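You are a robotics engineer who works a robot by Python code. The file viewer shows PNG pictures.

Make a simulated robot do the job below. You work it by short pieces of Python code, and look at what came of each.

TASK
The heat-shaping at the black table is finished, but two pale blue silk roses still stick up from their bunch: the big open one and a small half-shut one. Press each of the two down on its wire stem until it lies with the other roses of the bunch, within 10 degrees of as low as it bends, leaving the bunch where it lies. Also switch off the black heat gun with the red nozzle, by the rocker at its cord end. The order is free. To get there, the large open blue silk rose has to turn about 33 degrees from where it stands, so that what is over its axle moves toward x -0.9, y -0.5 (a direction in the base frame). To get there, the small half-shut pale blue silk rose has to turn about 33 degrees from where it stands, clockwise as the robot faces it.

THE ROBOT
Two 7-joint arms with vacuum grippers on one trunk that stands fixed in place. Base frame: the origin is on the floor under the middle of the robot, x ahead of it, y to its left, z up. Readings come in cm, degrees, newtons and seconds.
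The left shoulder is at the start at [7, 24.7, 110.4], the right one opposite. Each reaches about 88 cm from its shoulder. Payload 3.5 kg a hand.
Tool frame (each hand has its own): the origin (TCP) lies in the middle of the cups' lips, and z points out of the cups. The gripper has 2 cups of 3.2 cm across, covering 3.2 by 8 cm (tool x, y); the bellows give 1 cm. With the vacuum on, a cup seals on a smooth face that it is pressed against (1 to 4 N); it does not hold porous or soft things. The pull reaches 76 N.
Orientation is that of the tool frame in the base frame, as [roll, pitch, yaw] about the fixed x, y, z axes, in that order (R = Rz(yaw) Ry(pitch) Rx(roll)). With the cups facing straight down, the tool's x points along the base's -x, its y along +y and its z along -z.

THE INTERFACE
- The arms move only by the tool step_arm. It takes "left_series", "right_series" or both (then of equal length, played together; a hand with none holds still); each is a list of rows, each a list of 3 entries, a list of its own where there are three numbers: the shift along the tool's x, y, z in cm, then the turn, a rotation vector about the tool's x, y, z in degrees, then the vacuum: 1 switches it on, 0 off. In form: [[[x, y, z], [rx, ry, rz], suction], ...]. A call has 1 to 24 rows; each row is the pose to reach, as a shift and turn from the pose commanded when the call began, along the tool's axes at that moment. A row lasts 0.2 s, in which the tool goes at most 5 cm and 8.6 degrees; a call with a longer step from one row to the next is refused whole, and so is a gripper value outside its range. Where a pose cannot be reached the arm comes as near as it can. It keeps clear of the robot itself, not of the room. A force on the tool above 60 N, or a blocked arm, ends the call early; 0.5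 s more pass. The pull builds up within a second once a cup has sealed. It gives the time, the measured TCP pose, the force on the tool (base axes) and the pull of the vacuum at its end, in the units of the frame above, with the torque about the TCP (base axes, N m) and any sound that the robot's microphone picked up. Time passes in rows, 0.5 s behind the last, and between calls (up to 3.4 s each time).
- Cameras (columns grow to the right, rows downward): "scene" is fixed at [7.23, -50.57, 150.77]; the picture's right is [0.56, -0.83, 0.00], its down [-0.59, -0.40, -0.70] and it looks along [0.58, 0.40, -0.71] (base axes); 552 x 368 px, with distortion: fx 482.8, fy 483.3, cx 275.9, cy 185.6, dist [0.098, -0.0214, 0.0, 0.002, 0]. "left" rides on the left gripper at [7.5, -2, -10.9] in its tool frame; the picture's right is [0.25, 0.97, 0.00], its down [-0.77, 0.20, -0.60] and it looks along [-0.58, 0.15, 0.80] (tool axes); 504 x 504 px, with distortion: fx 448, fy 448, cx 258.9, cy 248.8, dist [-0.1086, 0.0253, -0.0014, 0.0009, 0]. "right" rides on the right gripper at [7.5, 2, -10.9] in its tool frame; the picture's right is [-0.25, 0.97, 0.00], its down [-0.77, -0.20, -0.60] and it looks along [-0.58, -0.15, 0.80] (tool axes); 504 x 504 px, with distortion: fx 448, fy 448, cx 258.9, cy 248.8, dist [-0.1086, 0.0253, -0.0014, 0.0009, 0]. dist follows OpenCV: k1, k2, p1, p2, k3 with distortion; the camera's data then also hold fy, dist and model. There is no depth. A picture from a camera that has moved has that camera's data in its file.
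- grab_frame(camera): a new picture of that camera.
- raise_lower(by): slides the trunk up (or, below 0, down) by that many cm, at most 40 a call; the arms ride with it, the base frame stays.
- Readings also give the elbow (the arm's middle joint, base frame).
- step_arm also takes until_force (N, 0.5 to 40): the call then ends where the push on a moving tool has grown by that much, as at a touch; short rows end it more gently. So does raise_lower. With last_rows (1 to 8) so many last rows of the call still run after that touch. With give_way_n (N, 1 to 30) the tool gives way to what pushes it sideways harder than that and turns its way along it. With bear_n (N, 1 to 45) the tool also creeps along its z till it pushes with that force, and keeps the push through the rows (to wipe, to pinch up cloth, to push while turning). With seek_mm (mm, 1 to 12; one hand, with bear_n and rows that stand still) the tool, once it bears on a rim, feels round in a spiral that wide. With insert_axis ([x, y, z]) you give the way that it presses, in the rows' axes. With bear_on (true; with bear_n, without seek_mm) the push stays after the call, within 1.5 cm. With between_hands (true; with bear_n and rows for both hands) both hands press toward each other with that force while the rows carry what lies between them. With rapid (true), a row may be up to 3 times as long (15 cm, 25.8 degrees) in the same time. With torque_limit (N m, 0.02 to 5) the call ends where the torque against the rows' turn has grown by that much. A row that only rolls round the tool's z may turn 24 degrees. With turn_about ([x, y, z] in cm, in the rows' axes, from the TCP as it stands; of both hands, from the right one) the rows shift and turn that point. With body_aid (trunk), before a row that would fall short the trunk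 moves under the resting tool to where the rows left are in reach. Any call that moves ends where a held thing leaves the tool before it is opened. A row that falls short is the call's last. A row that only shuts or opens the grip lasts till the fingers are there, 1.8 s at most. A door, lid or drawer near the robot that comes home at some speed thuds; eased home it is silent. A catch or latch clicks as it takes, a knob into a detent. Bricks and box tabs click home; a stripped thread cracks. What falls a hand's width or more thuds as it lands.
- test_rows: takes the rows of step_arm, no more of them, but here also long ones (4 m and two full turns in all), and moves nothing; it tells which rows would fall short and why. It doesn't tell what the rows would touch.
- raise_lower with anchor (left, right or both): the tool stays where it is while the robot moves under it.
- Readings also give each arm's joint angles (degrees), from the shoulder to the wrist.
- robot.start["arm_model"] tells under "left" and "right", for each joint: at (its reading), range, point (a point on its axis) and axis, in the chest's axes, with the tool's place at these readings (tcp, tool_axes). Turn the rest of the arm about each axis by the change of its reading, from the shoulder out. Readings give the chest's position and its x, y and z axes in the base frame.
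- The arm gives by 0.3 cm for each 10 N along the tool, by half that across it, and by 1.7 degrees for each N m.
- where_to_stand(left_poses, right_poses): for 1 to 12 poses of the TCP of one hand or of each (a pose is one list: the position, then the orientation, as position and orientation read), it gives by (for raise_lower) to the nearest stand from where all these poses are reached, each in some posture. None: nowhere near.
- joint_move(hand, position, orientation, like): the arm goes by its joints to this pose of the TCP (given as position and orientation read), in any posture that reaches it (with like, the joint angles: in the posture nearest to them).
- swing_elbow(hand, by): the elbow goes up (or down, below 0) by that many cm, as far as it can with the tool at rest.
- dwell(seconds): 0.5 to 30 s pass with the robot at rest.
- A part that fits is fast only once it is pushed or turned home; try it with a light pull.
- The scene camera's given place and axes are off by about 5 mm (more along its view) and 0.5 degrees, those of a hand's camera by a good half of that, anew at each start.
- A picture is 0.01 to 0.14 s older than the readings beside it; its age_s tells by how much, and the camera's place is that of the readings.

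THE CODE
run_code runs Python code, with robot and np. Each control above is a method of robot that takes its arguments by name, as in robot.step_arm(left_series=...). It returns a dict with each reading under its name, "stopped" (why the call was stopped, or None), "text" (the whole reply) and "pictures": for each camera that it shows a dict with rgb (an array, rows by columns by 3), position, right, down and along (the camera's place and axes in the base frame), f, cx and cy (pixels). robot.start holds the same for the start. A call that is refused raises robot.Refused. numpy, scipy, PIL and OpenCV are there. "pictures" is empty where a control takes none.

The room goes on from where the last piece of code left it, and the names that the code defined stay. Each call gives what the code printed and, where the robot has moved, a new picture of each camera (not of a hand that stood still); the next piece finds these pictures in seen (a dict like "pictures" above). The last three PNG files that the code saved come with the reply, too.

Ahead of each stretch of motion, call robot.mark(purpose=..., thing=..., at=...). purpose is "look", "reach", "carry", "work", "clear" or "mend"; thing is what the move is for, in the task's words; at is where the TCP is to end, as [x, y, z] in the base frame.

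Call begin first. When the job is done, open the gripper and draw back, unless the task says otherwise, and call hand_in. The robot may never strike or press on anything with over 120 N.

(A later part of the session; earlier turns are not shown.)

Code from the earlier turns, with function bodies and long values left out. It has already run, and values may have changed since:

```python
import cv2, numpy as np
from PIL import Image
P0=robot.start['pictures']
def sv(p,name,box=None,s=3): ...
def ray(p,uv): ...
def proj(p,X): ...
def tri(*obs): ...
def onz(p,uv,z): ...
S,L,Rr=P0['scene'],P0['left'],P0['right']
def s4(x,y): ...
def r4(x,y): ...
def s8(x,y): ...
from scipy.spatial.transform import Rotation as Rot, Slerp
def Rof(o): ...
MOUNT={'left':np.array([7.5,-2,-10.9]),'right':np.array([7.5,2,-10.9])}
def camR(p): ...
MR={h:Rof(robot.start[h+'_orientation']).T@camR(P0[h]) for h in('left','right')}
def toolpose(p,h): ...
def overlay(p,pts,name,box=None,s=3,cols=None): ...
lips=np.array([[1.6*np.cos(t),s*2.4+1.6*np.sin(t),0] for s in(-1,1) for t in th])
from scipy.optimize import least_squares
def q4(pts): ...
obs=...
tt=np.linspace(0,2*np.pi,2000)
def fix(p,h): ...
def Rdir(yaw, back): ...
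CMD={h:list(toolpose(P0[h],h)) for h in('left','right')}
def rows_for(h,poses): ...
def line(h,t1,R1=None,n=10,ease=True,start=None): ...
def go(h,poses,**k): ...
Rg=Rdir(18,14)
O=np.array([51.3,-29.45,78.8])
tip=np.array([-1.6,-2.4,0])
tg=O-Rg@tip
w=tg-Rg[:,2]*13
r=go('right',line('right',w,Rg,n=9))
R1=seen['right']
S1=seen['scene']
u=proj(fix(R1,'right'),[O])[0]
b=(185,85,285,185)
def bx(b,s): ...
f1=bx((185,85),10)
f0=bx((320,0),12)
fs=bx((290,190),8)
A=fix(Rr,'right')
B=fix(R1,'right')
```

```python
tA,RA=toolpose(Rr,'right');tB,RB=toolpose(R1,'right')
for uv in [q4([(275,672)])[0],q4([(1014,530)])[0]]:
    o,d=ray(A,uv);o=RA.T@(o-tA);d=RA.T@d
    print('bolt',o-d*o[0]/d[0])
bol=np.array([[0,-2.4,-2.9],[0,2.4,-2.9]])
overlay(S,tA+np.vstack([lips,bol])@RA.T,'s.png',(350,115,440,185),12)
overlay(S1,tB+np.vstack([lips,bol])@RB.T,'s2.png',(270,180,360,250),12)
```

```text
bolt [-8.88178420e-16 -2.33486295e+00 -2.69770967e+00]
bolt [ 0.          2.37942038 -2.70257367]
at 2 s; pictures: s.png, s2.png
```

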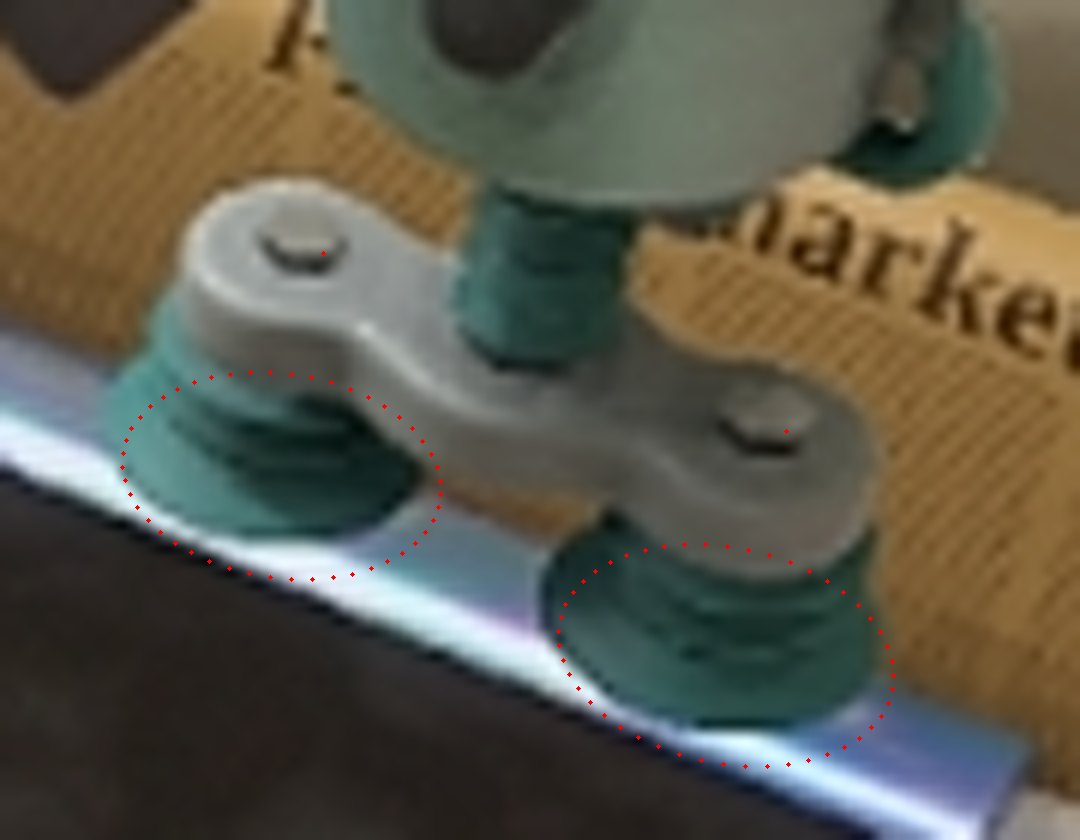

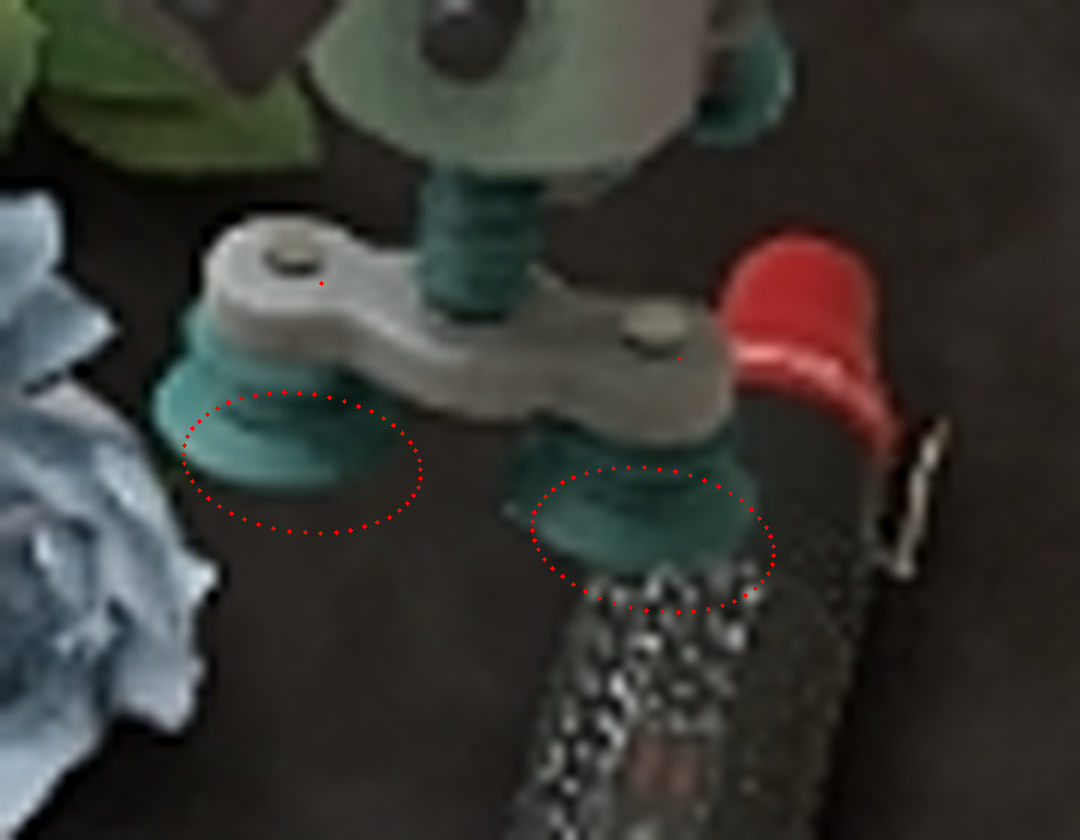

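```python
g0=bx((350,115),12);g1=bx((270,180),12)
# tracks: list of (raw picture, camera name, uv)
TR={'O':[(Rr,'right',f0(398,78)),(R1,'right',f1(489,502)),(S,'scene',fs(205,707))],
    'I':[(Rr,'right',f0(461,220)),(R1,'right',f1(546,687)),(S,'scene',fs(219,667))],
    'corner':[(Rr,'right',(236,6)),(R1,'right',(93,85)),(S,'scene',(361,336))],
    'speck2':[(S,'scene',s8(950,547)),(L,'left',bx((0,0),4)(297,563))],
    'daisy':[(S,'scene',s4(258,377)),(L,'left',(273,49))]}
def adj(p,h,x):
    q=dict(p);C=camR(p)
    q['position']=p['position']+C@x[:3];C2=C@Rot.from_rotvec(x[3:6],degrees=True).as_matrix()
    q['right'],q['down'],q['along']=C2.T
    return q
def BA():
    names=list(TR);X0=np.array([tri(*[(p,uv) for p,h,uv in TR[n]])[0] for n in names])
    def res(x):
        c={'scene':x[:6],'right':x[6:12],'left':x[12:18]};bz=x[18];X=x[19:].reshape(-1,3);out=[]
        out+=list(x[:3]/[.4,.4,.7])+list(x[3:6]/.4)+list(x[6:9]/.25)+list(x[9:12]/.25)+list(x[12:15]/.25)+list(x[15:18]/.25)
        for n,Xn in zip(names,X):
            for p,h,uv in TR[n]: out+=list((proj(adj(p,h,c[h]),Xn)[0]-uv)/(1.2 if n in('corner','daisy') or n[0]=='~' else .5))
        bol=np.array([[0,-2.4,bz],[0,2.4,bz]])
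        for p,t,R,uv in[(S,tA,RA,[g0(769,410),g0(302,234)]),(S1,tB,RB,[g1(657,320),g1(294,246)])]:
            out+=list((proj(adj(p,'scene',c['scene']),t+bol@R.T)-uv).ravel()/.5)
        for h,uv in(('right',q4([(275,672),(1014,530)])),('left',q4([(253,582),(1012,718)]))):
            t,R=toolpose(P0[h],h);p=adj(P0[h],h,c[h])
            out+=list((proj(p,t+bol@R.T)-uv).ravel()/1.5)
            for s in(-1,1):
                cc=proj(p,t+np.stack([1.6*np.cos(tt),s*2.4+1.6*np.sin(tt),0*tt-.05],1)@R.T)
                for o in obs[h][s]:
                    i=np.argmin(np.linalg.norm(cc-o,axis=1));tn=cc[(i+2)%len(cc)]-cc[i-2];tn/=np.linalg.norm(tn)
                    e=o-cc[i];out.append((tn[0]*e[1]-tn[1]*e[0])/1.5)
        return np.array(out)
    r=least_squares(res,np.r_[np.zeros(18),-2.8,X0.ravel()])
    cov=np.linalg.inv(r.jac.T@r.jac);sd=np.sqrt(np.diag(cov))
    print('cost',r.cost,r.x[:19].round(2))
    for i,n in enumerate(names):print(n,r.x[19+3*i:22+3*i].round(2),sd[19+3*i:22+3*i].round(2))
    return {'scene':r.x[:6],'right':r.x[6:12],'left':r.x[12:18]},dict(zip(names,r.x[19:].reshape(-1,3)))
CAL,PT=BA()
def fix(p,h):return adj(p,h,CAL[h])
```

```text
cost 12.101184409500092 [-0.06 -0.16  0.05 -0.57  0.26 -0.31 -0.22  0.21  0.1  -0.08  0.01  0.15
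 -0.25 -0.04  0.39  0.01 -0.02 -0.   -2.75]
O [ 52.08 -29.26  76.93] [0.08 0.05 0.22]
I [ 53.25 -28.89  76.7 ] [0.09 0.06 0.23]
corner [ 50.09 -40.22  71.25] [0.12 0.13 0.33]
speck2 [82.24 -6.86 71.74] [0.27 0.15 0.34]
daisy [64.96 12.99 78.8 ] [0.2  0.18 0.51]
at 2 s; pictures: none, as the robot has not moved
```

```python
O=PT['O']
tg=O-Rg@tip
w=tg-Rg[:,2]*1.0
robot.mark(purpose='reach',thing='rocker of the heat gun',at=list(map(float,w)))
r=go('right',line('right',w,Rg,n=7))
pg=robot.grab_frame(camera='right')['pictures']['right']
t,R=toolpose(pg,'right');print('tip',t+R@tip,'O in tool',R.T@(O-t))
```

```text
t: 4.2
left_position: [63.38, 11.46, 110.87]
left_orientation: [179.9, 0.0, 180.0]
left_wrist_force: [-0.3, 0.4, -0.6]
left_wrist_torque: [0.02, -0.01, 0.0]
left_pull: 0.1
left_joint angles: [141.4, -7.7, 13.5, 66.9, 9.0, -73.8, 6.6]
left_elbow: [31.36, 19.11, 135.84]
right_position: [50.27, -27.47, 78.36]
right_orientation: [180.0, -14.0, -162.1]
right_wrist_force: [0.2, 1.2, 0.5]
right_wrist_torque: [0.01, 0.0, -0.04]
right_pull: 0.0
right_joint angles: [121.4, 2.2, 1.9, 99.1, 8.7, -35.3, -22.8]
right_elbow: [39.14, -26.05, 126.48]
right joints allow a turn about the tool's z of: [220.0, -170.0]
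trunk travel left (down, up): [-60.0, 24.0]
chest position: [-0.07, -0.07, 110.44]
chest axes: [[1.0, 0.0, -0.0001], [0.0, 1.0, 0.0], [0.0001, 0.0, 1.0]]
tip [ 52.44275447 -29.24426208  77.90400408] O in tool [-1.49603083 -2.30215923  1.02782993]
at 4 s; pictures: scene, right
```

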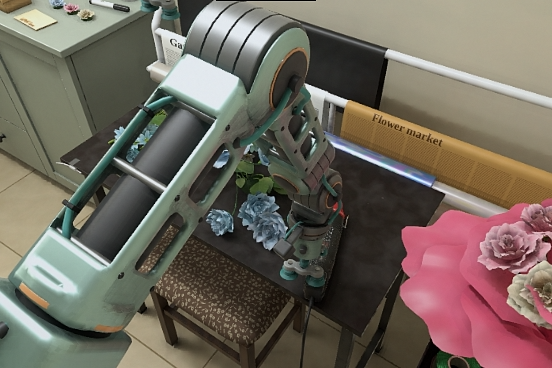

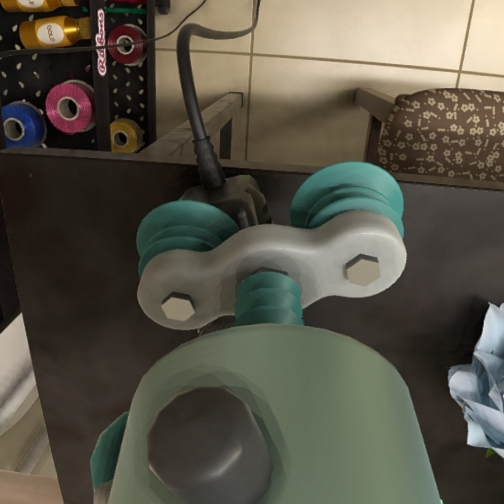

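```python
corr=Rg@np.array([0.1,0.08,0])
e=tg+corr+Rg[:,2]*1.6
robot.mark(purpose='work',thing='rocker of the heat gun',at=list(map(float,e)))
p1=line('right',tg+corr-Rg[:,2]*0.4,n=2,ease=False)
p2=line('right',e,n=13,ease=False,start=p1[-1])
r=go('right',p1+p2,until_force=7)
pg=robot.grab_frame(camera='right')['pictures']['right']
t,R=toolpose(pg,'right');print('tip',t+R@tip,'O in tool',R.T@(O-t))
```

```text
t: 7.5
left_position: [63.35, 11.49, 110.87]
left_orientation: [179.9, 0.0, 180.0]
left_wrist_force: [-0.5, 0.6, 0.1]
left_wrist_torque: [-0.01, 0.01, -0.01]
left_pull: 0.1
left_joint angles: [141.4, -7.7, 13.5, 66.9, 9.0, -73.8, 6.6]
left_elbow: [31.36, 19.11, 135.84]
right_position: [49.57, -27.38, 75.9]
right_orientation: [-179.9, -13.7, -162.0]
right_wrist_force: [-0.7, 0.6, 3.8]
right_wrist_torque: [-0.05, -0.1, 0.01]
right_pull: 0.1
right_joint angles: [118.7, 2.3, 1.8, 99.3, 8.6, -32.2, -22.6]
right_elbow: [39.61, -26.23, 124.9]
right joints allow a turn about the tool's z of: [220.0, -170.0]
trunk travel left (down, up): [-60.0, 24.0]
chest position: [-0.09, -0.05, 110.44]
chest axes: [[1.0, 0.0001, 0.0002], [-0.0001, 1.0, -0.0002], [-0.0002, 0.0002, 1.0]]
tip [ 51.56541238 -29.31834071  75.68152102] O in tool [-1.79480154 -2.50208108 -1.33574151]
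at 7 s; pictures: scene, right
```

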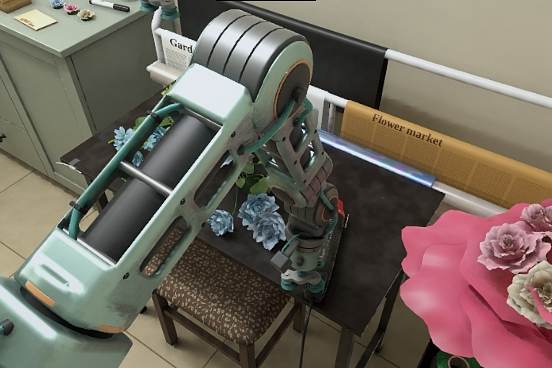

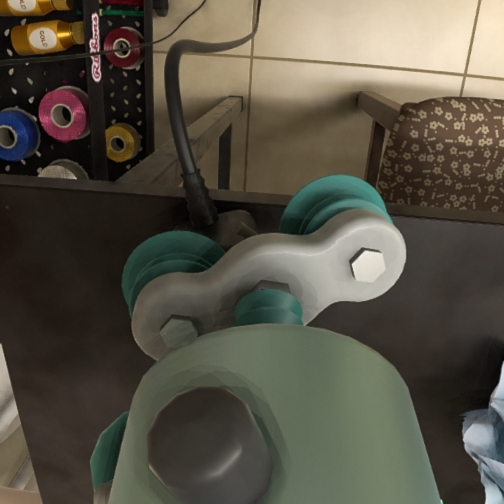

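```python
R3=pg
sv(R3,'r.png',(110,150,430,380),4)
sv(seen['scene'],'s.png',(270,230,360,320),12)
```

```text
at 7 s; pictures: r.png, s.png
```

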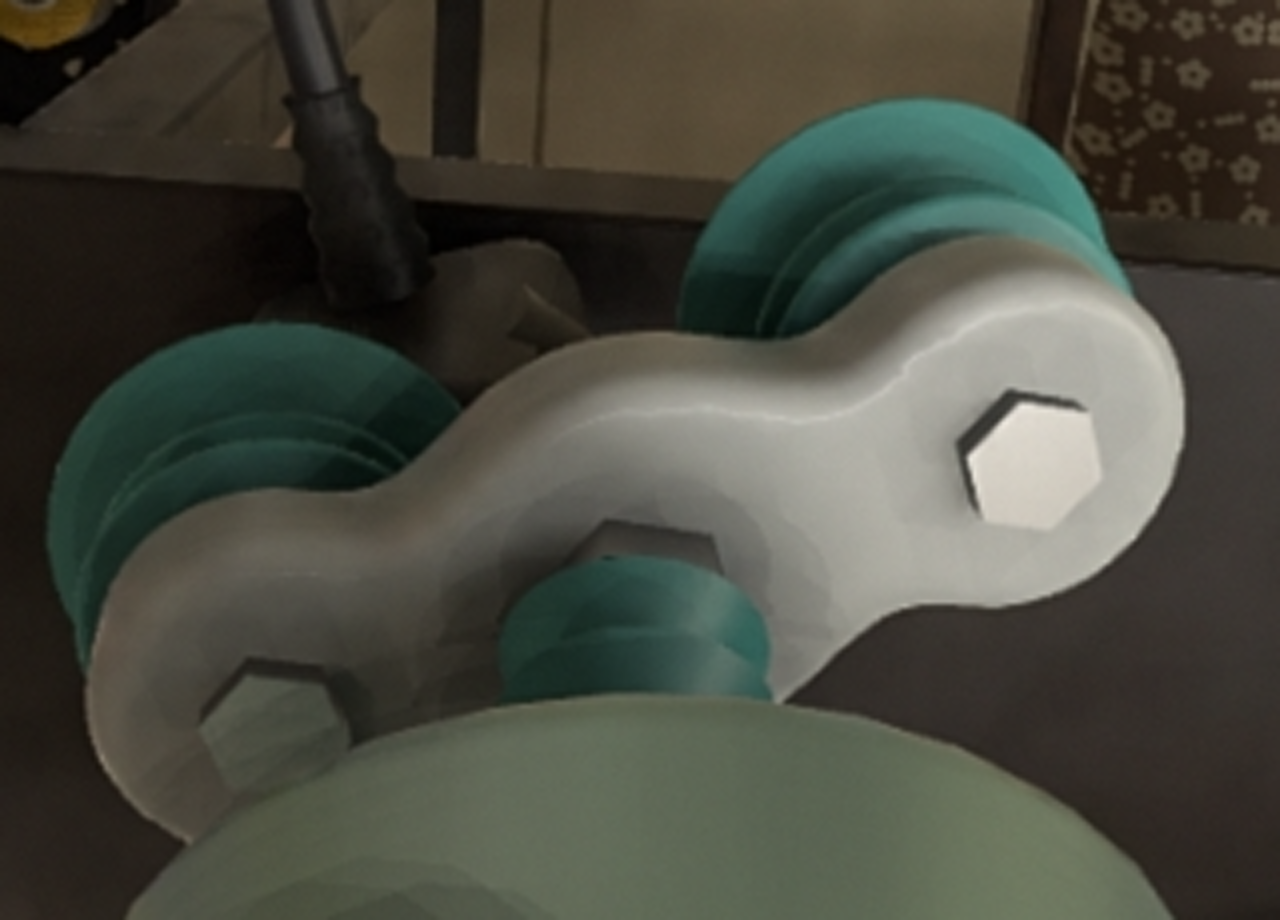

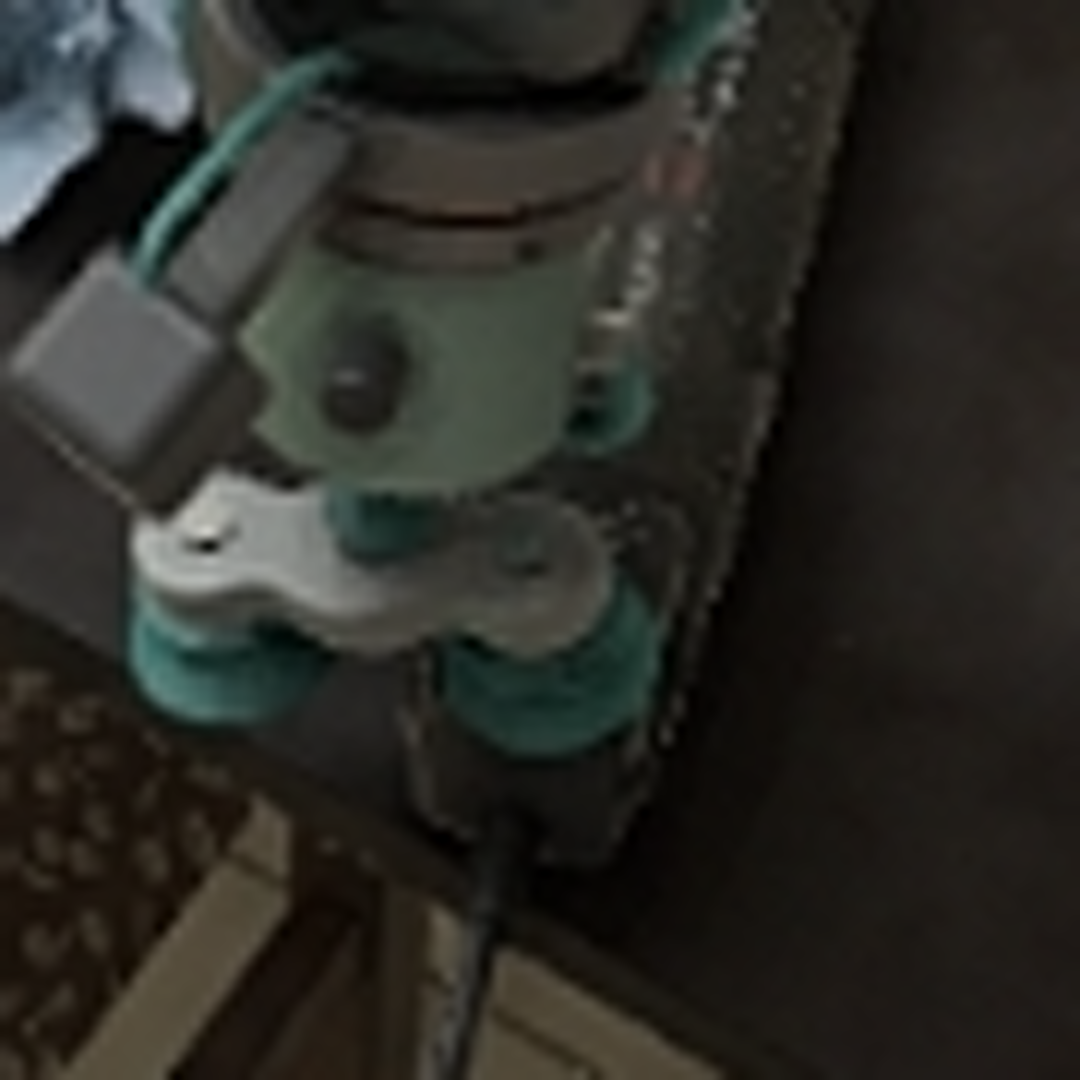

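```python
h4=bx((110,150),4)
def headfit(p,h,bolts,o1,o2):
    t,R=toolpose(p,h);pp=fix(p,h);piv=np.array([0,0,-2.75])
    def T(x,P): return (P-piv)@Rot.from_rotvec(x[3:6],degrees=True).as_matrix().T+piv+x[:3]
    def res(x):
        out=list((proj(pp,t+T(x,np.array([[0,-2.4,-2.75],[0,2.4,-2.75]]))@R.T)-bolts).ravel())
        for s,ob in((-1,o1),(1,o2)):
            cc=proj(pp,t+T(x,np.stack([1.6*np.cos(tt),s*2.4+1.6*np.sin(tt),0*tt-.05],1))@R.T)
            for o in ob:
                i=np.argmin(np.linalg.norm(cc-o,axis=1));tn=cc[(i+2)%len(cc)]-cc[i-2];tn/=np.linalg.norm(tn)
                e=o-cc[i];out.append((tn[0]*e[1]-tn[1]*e[0]))
        return out
    r=least_squares(res,[0,0,-.5,10,5,0]);print(r.x.round(2),np.round(r.fun,1))
    return lambda P:t+T(r.x,P)@R.T
H=headfit(R3,'right',np.array([h4(276,736),h4(1035,463)]),[np.array(h4(*a)) for a in[(48,530),(75,430),(140,365),(260,322),(350,335),(420,372),(458,405)]],[np.array(h4(*a)) for a in[(679,305),(710,215),(790,140),(910,98),(1000,115),(1070,175),(1100,235)]])
ax=np.array([np.cos(np.radians(18)),np.sin(np.radians(18)),0]);lt=np.array([-ax[1],ax[0],0]);G=np.stack([ax,lt,[0,0,1]],1)
print(((H(lips[:48:3])-O)@G).round(2))
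print('other cup low',H(lips[48:])[:,2].min())
S3=seen['scene']
a=np.hstack([S['rgb'][190:320,290:370],S3['rgb'][190:320,290:370]])
Image.fromarray(cv2.resize(a,None,fx=7,fy=7,interpolation=cv2.INTER_CUBIC)).save('s.png')
```

```text
[  0.13   0.19  -0.51  12.82 -11.36  -1.18] [-0.2 -0.3  0.3  0.4 -0.6 -0.1  0.6 -0.3 -0.  -0.1 -1.  -1.  -0.8  1.
  0.4  0.1  0.1 -0.9]
[[-2.99 -0.31  0.25]
 [-2.9   0.29  0.11]
 [-2.58  0.81 -0.02]
 [-2.08  1.17 -0.12]
 [-1.47  1.32 -0.18]
 [-0.85  1.22 -0.18]
 [-0.32  0.91 -0.13]
 [ 0.06  0.42 -0.03]
 [ 0.21 -0.18  0.1 ]
 [ 0.12 -0.78  0.24]
 [-0.2  -1.3   0.37]
 [-0.7  -1.66  0.47]
 [-1.31 -1.8   0.52]
 [-1.92 -1.71  0.52]
 [-2.46 -1.39  0.47]
 [-2.83 -0.9   0.37]]
other cup low 75.70076823910219
at 7 s; pictures: s.png
```

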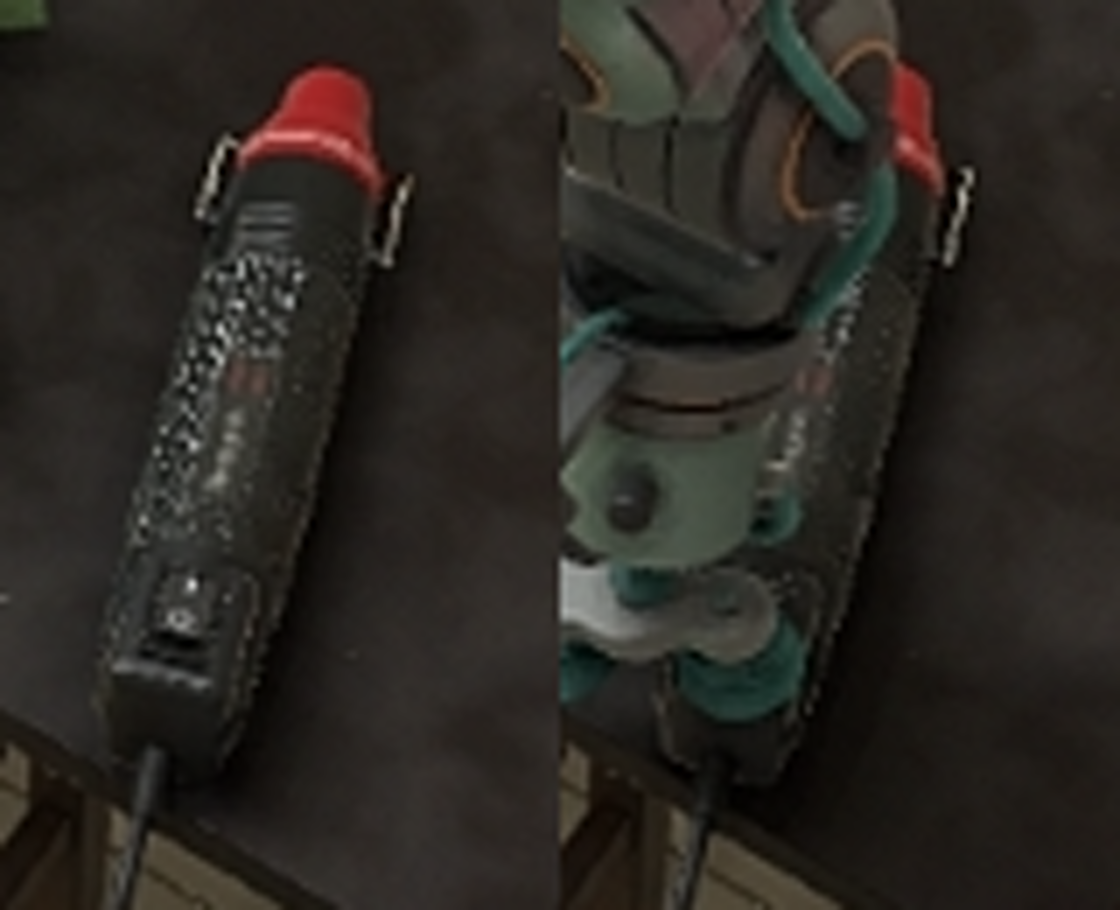

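```python
t0,R0=CMD['right']
c=O+G@np.array([-0.3,0.5,-0.05])
ct=R0.T@(c-t0)
poses=[]
N=12
for i in range(1,N+1):
    a=min(1,i/6);d=np.clip((i-3)/(N-3),0,1)
    R=R0@Rot.from_rotvec(np.array([-12.5,8,0])*a,degrees=True).as_matrix()
    poses.append((c-R@ct+R[:,2]*0.6*d+np.array([0,0,-0.55])*d,R))
print(poses[-1], robot.test_rows(right_series=rows_for('right',poses))['text'])
robot.mark(purpose='work',thing='rocker of the heat gun',at=list(map(float,poses[-1][0])))
r=go('right',poses,until_force=6)
R4=robot.grab_frame(camera='right')['pictures']['right']
sv(R4,'r.png',(110,150,430,380),4)
```

```text
(array([ 49.05591812, -27.23168662,  75.3897621 ]), array([[-0.87741322, -0.23809066, -0.41648394],
       [-0.30101418,  0.94921852,  0.09151315],
       [ 0.37354585,  0.20566242, -0.90452555]])) every row is in reach
t: 9.7
left_position: [63.17, 11.51, 110.85]
left_orientation: [179.9, 0.0, 180.0]
left_wrist_force: [0.5, -0.4, -0.1]
left_wrist_torque: [0.01, -0.02, 0.0]
left_pull: 0.0
left_joint angles: [141.5, -7.7, 13.5, 66.9, 9.0, -73.8, 6.6]
left_elbow: [31.36, 19.11, 135.84]
right_position: [49.31, -27.34, 76.48]
right_orientation: [167.8, -21.5, -161.2]
right_wrist_force: [-2.2, -0.2, 6.8]
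right_wrist_torque: [-0.13, -0.21, -0.05]
right_pull: 0.1
right_joint angles: [115.2, 8.1, 2.9, 90.6, 4.7, -49.0, -24.2]
right_elbow: [40.02, -29.79, 122.79]
right joints allow a turn about the tool's z of: [230.0, -190.0]
trunk travel left (down, up): [-60.0, 24.0]
chest position: [-0.05, -0.1, 110.39]
chest axes: [[1.0, 0.0, 0.0007], [0.0, 1.0, -0.0003], [-0.0007, 0.0003, 1.0]]
heard: click
stopped in row 9 (right hand): the force on the tool changed by as much as was asked; the commanded pose now lies on the row's line, as far along as the tool got
at 10 s; pictures: scene, right, r.png
```

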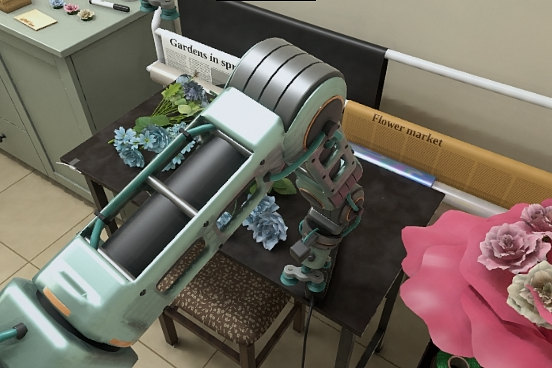

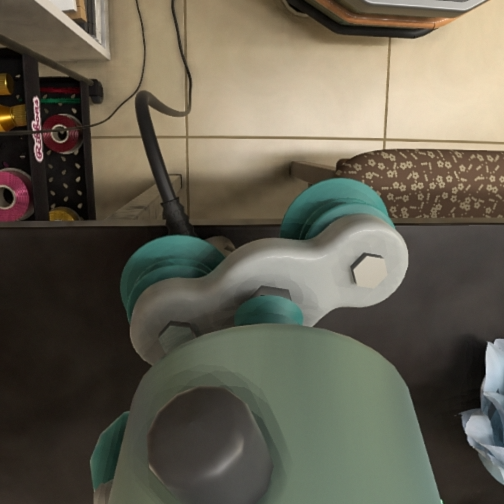

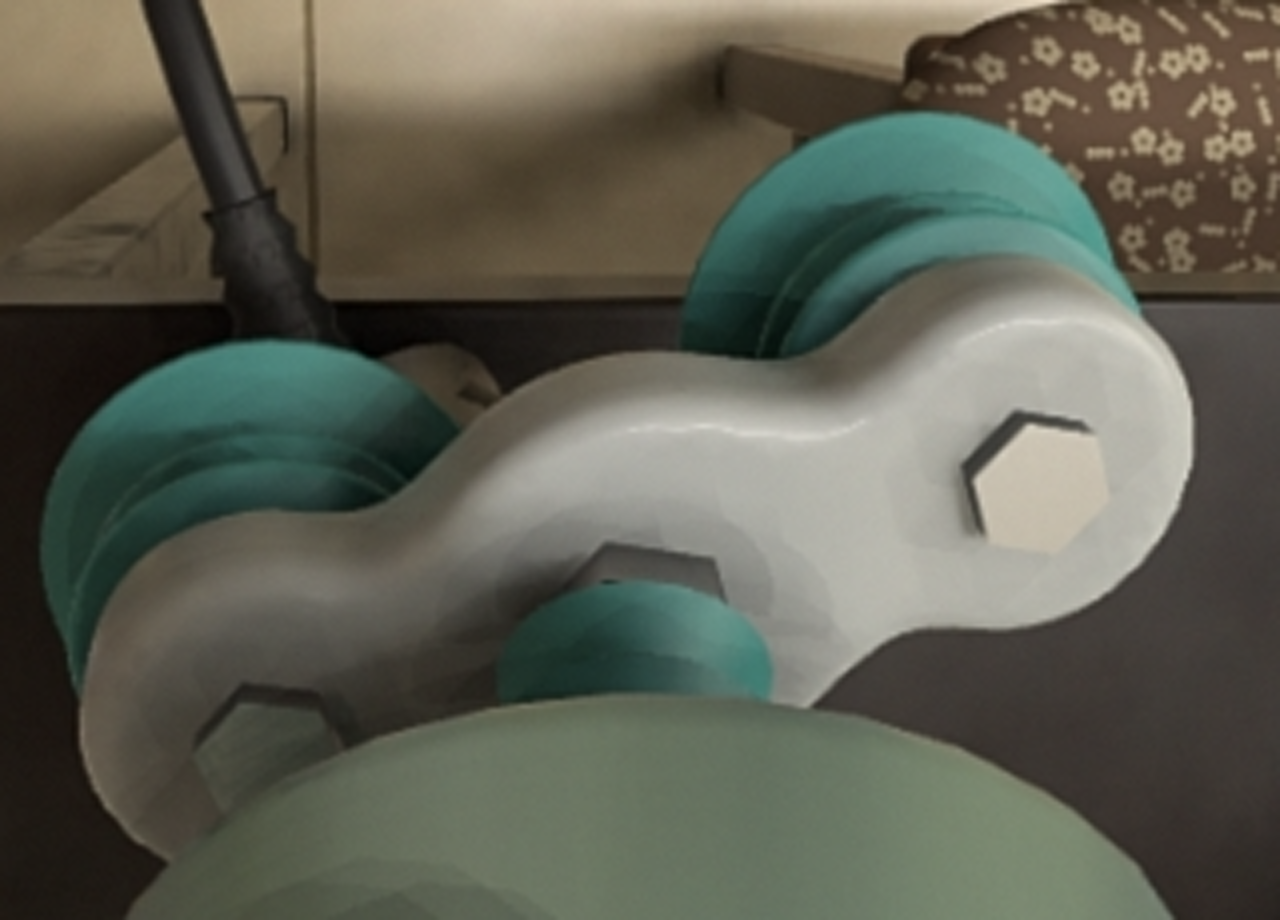

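```python
def virt(h,t,R):
    p=dict(P0[h]);p['position']=np.array(t)+R@MOUNT[h];p['right'],p['down'],p['along']=(R@MR[h]).T;return fix(p,h)
Sf=fix(S,'scene')
for z in (78,82,86,90): print(z,onz(Sf,s8(320,1060),z))
print('big',tri((Sf,s4(420,358)),(fix(L,'left'),(103,18))))
pts=np.array([O,[50.5,-9,82],[47,-13,88],[58,-5,80],[66,0,74],[64,0,87]])
for t,yw,bk in [([51,-21,98],18,25),([52,-20,100],30,30),([52,-20,100],10,30),([52,-20,100],-10,25),([50,-20,100],0,20)]:
    print(t,yw,bk,proj(virt('right',t,Rdir(yw,bk)),pts).round().tolist())
```

```text
78 [51.87 -7.52 78.  ]
82 [49.42 -9.87 82.  ]
86 [ 46.97 -12.23  86.  ]
90 [ 44.53 -14.59  90.  ]
big (array([ 6.396e+01, -6.000e-02,  8.717e+01]), [0.05, 0.05])
[51, -21, 98] 18 25 [[185.0, 183.0], [478.0, 194.0], [454.0, 127.0], [504.0, 301.0], [512.0, 368.0], [608.0, 439.0]]
[52, -20, 100] 30 30 [[190.0, 168.0], [456.0, 231.0], [441.0, 159.0], [462.0, 340.0], [460.0, 413.0], [532.0, 485.0]]
[52, -20, 100] 10 30 [[187.0, 207.0], [458.0, 174.0], [416.0, 109.0], [504.0, 276.0], [530.0, 349.0], [628.0, 393.0]]
[52, -20, 100] -10 25 [[191.0, 221.0], [437.0, 95.0], [372.0, 50.0], [517.0, 176.0], [568.0, 236.0], [678.0, 248.0]]
[50, -20, 100] 0 20 [[184.0, 202.0], [449.0, 129.0], [399.0, 85.0], [507.0, 217.0], [540.0, 273.0], [637.0, 316.0]]
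at 10 s; pictures: none, as the robot has not moved
```

```python
t0,R0=CMD['right']
w=np.array([52.5,-19,99]);Rw=Rdir(22,17)
print(proj(virt('right',w,Rw),pts).round().tolist())
def bez(P,Rs,n):
    P=[np.array(p,float) for p in P];u=np.arange(1,n+1)/n;u=.5*u+.5*u*u*(3-2*u);sl=Slerp([0,1],Rot.from_matrix(Rs));out=[]
    for a in u:
        Q=P
        while len(Q)>1:Q=[(1-a)*x+a*y for x,y in zip(Q,Q[1:])]
        out.append((Q[0],sl(min(a,1)).as_matrix()))
    return out
a=t0-R0[:,2]*2+np.array([0,0,.8])
poses=line('right',a,n=2,ease=False)+bez([a,a+np.array([2,0,12]),w],[R0,Rw],9)
robot.mark(purpose='clear',thing='rocker of the heat gun',at=list(map(float,w)))
r=go('right',poses)
R5=robot.grab_frame(camera='right')['pictures']['right']
u=proj(fix(R5,'right'),[O])[0];b=(int(u[0])-40,int(u[1])-40,int(u[0])+40,int(u[1])+40);print(b)
sv(R5,'r.png',b,12)
sv(R5,'r2.png',(330,40,504,400),4)
```

```text
[[152.0, 114.0], [440.0, 140.0], [416.0, 72.0], [457.0, 247.0], [462.0, 311.0], [536.0, 379.0]]
t: 12.4
left_position: [63.21, 11.41, 110.91]
left_orientation: [179.9, 0.0, 180.0]
left_wrist_force: [0.0, -0.7, 0.0]
left_wrist_torque: [-0.01, -0.02, 0.0]
left_pull: 0.0
left_joint angles: [141.5, -7.7, 13.5, 66.9, 9.0, -73.8, 6.6]
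left_elbow: [31.38, 19.41, 136.43]
right_position: [52.81, -19.31, 98.83]
right_orientation: [179.2, -17.5, -157.7]
right_wrist_force: [0.2, -0.3, 0.2]
right_wrist_torque: [0.0, 0.0, 0.0]
right_pull: 0.1
right_joint angles: [142.0, -5.5, 8.0, 92.7, 8.8, -65.9, -19.9]
right_elbow: [31.17, -21.05, 136.72]
right joints allow a turn about the tool's z of: [230.0, -120.0]
trunk travel left (down, up): [-60.0, 24.0]
chest position: [0.03, 0.01, 110.49]
chest axes: [[1.0, 0.0, -0.0002], [0.0, 1.0, -0.0001], [0.0002, 0.0001, 1.0]]
(109, 70, 189, 150)
at 12 s; pictures: scene, right, r.png, r2.png
```

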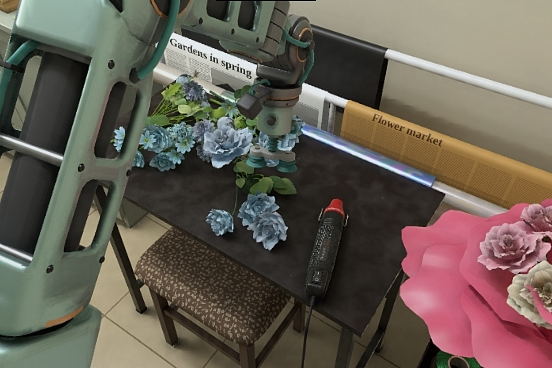

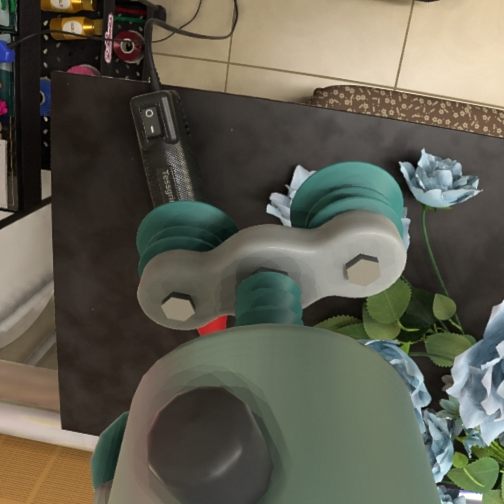

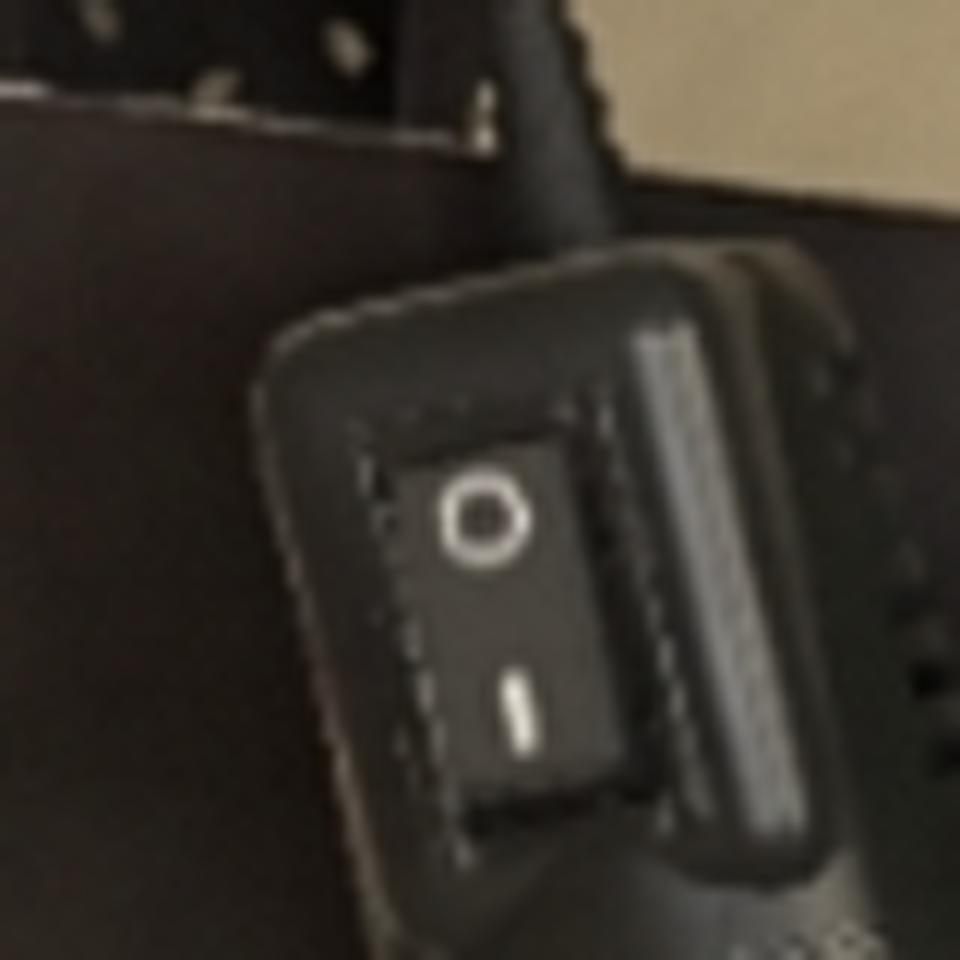

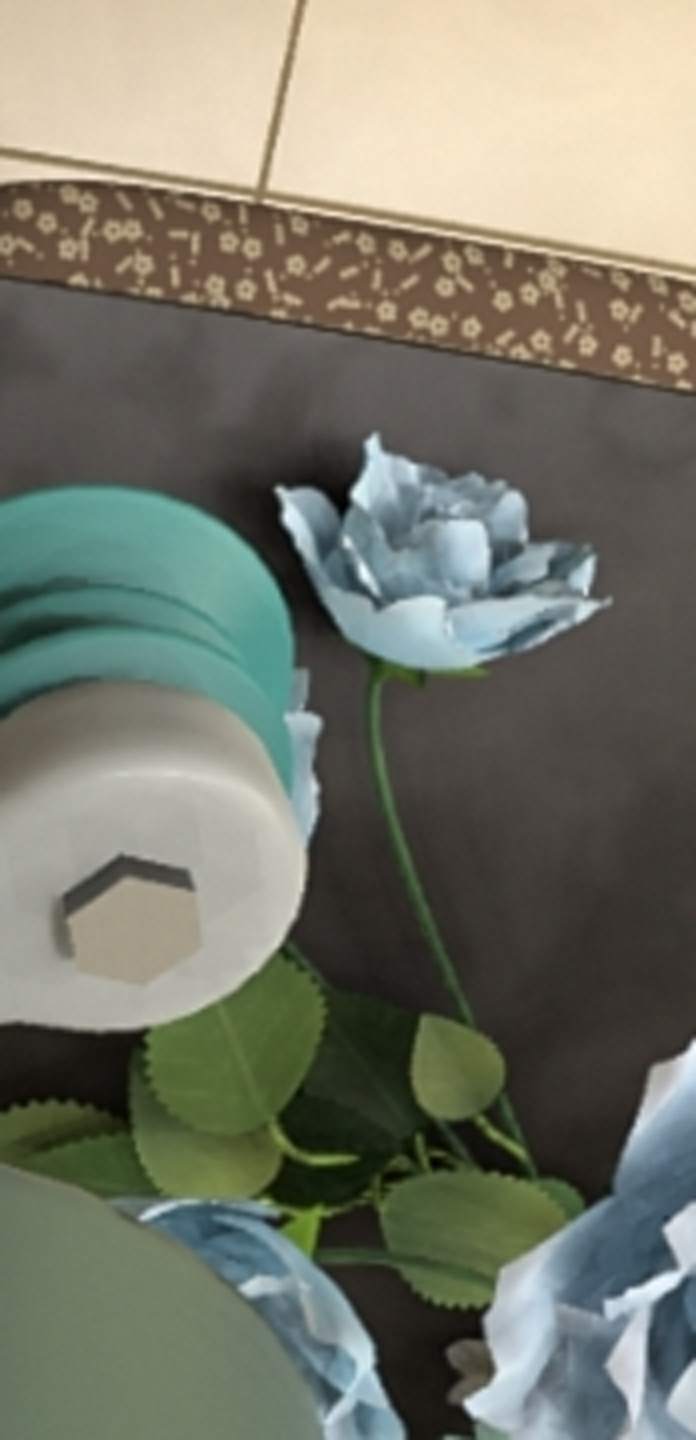

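```python
S5=seen['scene'];C=fix(R5,'right');Lf=fix(L,'left');k4=bx((330,40),4)
print('near small',tri((Sf,s8(300,1050)),(C,k4(460,510))))
print('stem top',tri((Sf,s8(420,1000)),(C,k4(375,690))))
print('little leaf',tri((Sf,s8(485,742)),(C,k4(457,1065))))
print('leaf2',tri((Sf,s8(522,615)),(C,k4(470,1235))))
print('calyx',tri((Sf,s8(635,578)),(C,k4(305,1235))),tri((Sf,s8(635,578)),(Lf,(5,15))))
print('r3',tri((Sf,s8(720,450)),(C,(385,390))))
sv(R5,'r2.png',(330,290,504,504),6)
sv(S,'s.png',(225,100,315,190),12)
sv(L,'l.png',(0,0,100,100),8)
```

```text
near small (array([52.96, -5.92, 76.19]), [0.09, 0.09])
stem top (array([57.32, -6.04, 74.08]), [0.04, 0.04])
little leaf (array([65.61, -1.9 , 74.39]), [0.05, 0.05])
leaf2 (array([68.97, -0.95, 76.08]), [0.11, 0.11])
calyx (array([64.35, -8.33, 84.97]), [0.09, 0.09]) (array([65.45, -8.06, 84.49]), [0.65, 0.65])
r3 (array([ 63.56, -11.35,  91.22]), [0.02, 0.02])
at 12 s; pictures: r2.png, s.png, l.png
```

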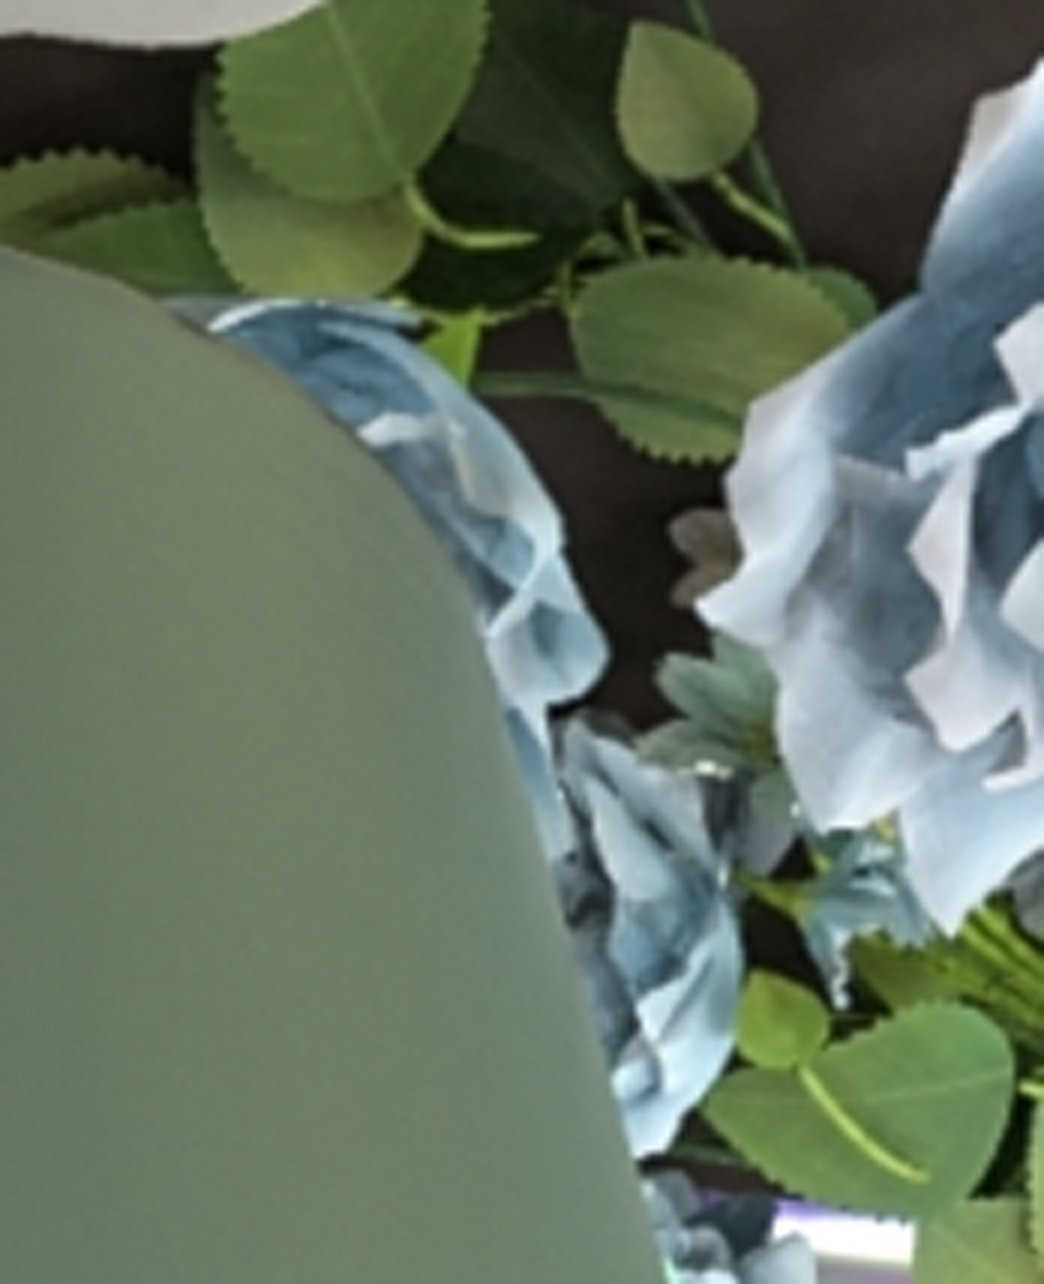

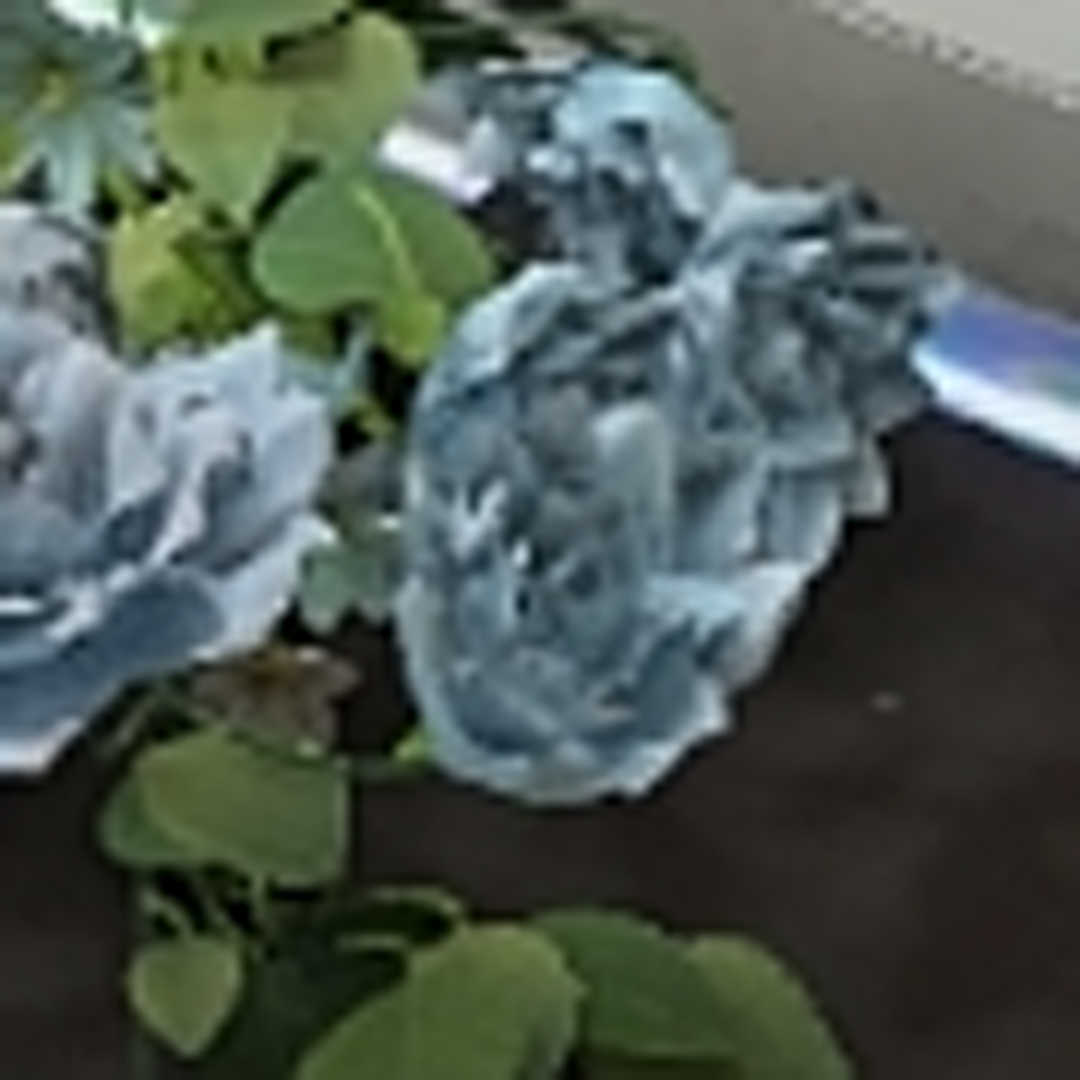

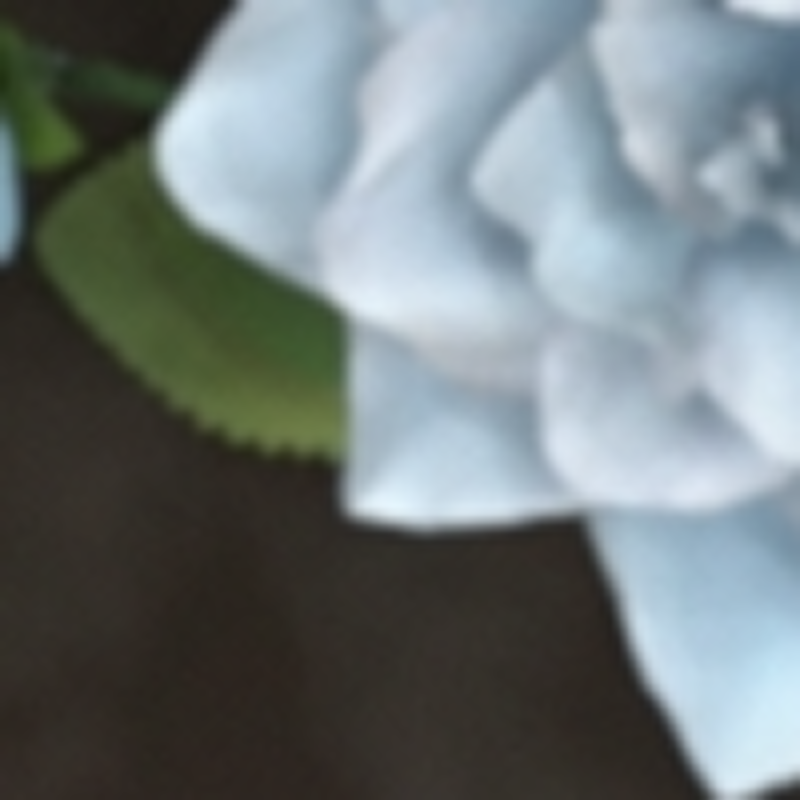

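```python
l4=bx((0,0),4);l8=bx((0,0),8);k6=bx((330,290),6);s12=bx((225,100),12)
for uv in [l4(600,297),l4(650,332),l4(625,275),l4(665,312)]:
    print([onz(Lf,uv,z).tolist() for z in(72.5,75,78)])
print('near stem',[onz(C,k4(*a),73).tolist() for a in[(375,720),(400,860),(450,990),(505,1110),(532,1172)]])
print('r1 stem',[onz(C,k4(*a),73).tolist() for a in[(290,945),(440,1125),(475,1165)]])
print('small stem in C')
for a in[(475,385),(580,385),(660,402),(745,430)]:
    print([onz(C,k6(*a),z).tolist() for z in(76,78,80,82,84)])
print('small stem in L')
for a in[(55,70),(160,95)]:
    print([onz(Lf,l8(*a),z).tolist() for z in(76,78,80,82,84)])
print('small stem in S')
for a in[(400,768),(350,772)]:
    print([onz(Sf,s12(*a),z).tolist() for z in(76,78,80,82,84)])
sv(L,'l.png',(120,30,220,130),10)
im=S['rgb'][140:190,225:275].astype(float);im=(255*(im/255)**.6).astype(np.uint8)
Image.fromarray(cv2.resize(im,None,fx=20,fy=20,interpolation=cv2.INTER_CUBIC)).save('s.png')
```

```text
[[72.0, 1.32, 72.5], [71.18, 1.72, 75.0], [70.2, 2.21, 78.0]]
[[72.63, 2.77, 72.5], [71.78, 3.1, 75.0], [70.76, 3.5, 78.0]]
[[71.26, 1.9, 72.5], [70.48, 2.28, 75.0], [69.54, 2.73, 78.0]]
[[71.99, 3.09, 72.5], [71.17, 3.41, 75.0], [70.19, 3.78, 78.0]]
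near stem [[58.21, -5.44, 73.0], [61.35, -4.0, 73.0], [64.33, -1.93, 73.0], [67.21, 0.32, 73.0], [68.78, 1.51, 73.0]]
r1 stem [[63.81, -5.96, 73.0], [67.86, -1.13, 73.0], [68.81, 0.05, 73.0]]
small stem in C
[[70.18, -4.36, 76.0], [68.98, -5.19, 78.0], [67.78, -6.02, 80.0], [66.58, -6.85, 82.0], [65.38, -7.69, 84.0]]
[[69.93, -2.76, 76.0], [68.74, -3.68, 78.0], [67.56, -4.6, 80.0], [66.37, -5.52, 82.0], [65.19, -6.44, 84.0]]
[[70.03, -1.44, 76.0], [68.84, -2.43, 78.0], [67.65, -3.43, 80.0], [66.46, -4.43, 82.0], [65.27, -5.42, 84.0]]
[[70.32, 0.03, 76.0], [69.12, -1.04, 78.0], [67.91, -2.12, 80.0], [66.7, -3.2, 82.0], [65.49, -4.28, 84.0]]
small stem in L
[[67.71, -12.37, 76.0], [67.2, -11.42, 78.0], [66.68, -10.47, 80.0], [66.16, -9.52, 82.0], [65.65, -8.57, 84.0]]
[[67.73, -11.1, 76.0], [67.22, -10.21, 78.0], [66.7, -9.31, 80.0], [66.18, -8.42, 82.0], [65.66, -7.52, 84.0]]
small stem in S
[[71.44, -2.66, 76.0], [69.72, -3.94, 78.0], [68.01, -5.22, 80.0], [66.3, -6.49, 82.0], [64.58, -7.77, 84.0]]
[[70.81, -1.95, 76.0], [69.12, -3.25, 78.0], [67.42, -4.54, 80.0], [65.72, -5.84, 82.0], [64.03, -7.13, 84.0]]
at 12 s; pictures: l.png, s.png
```

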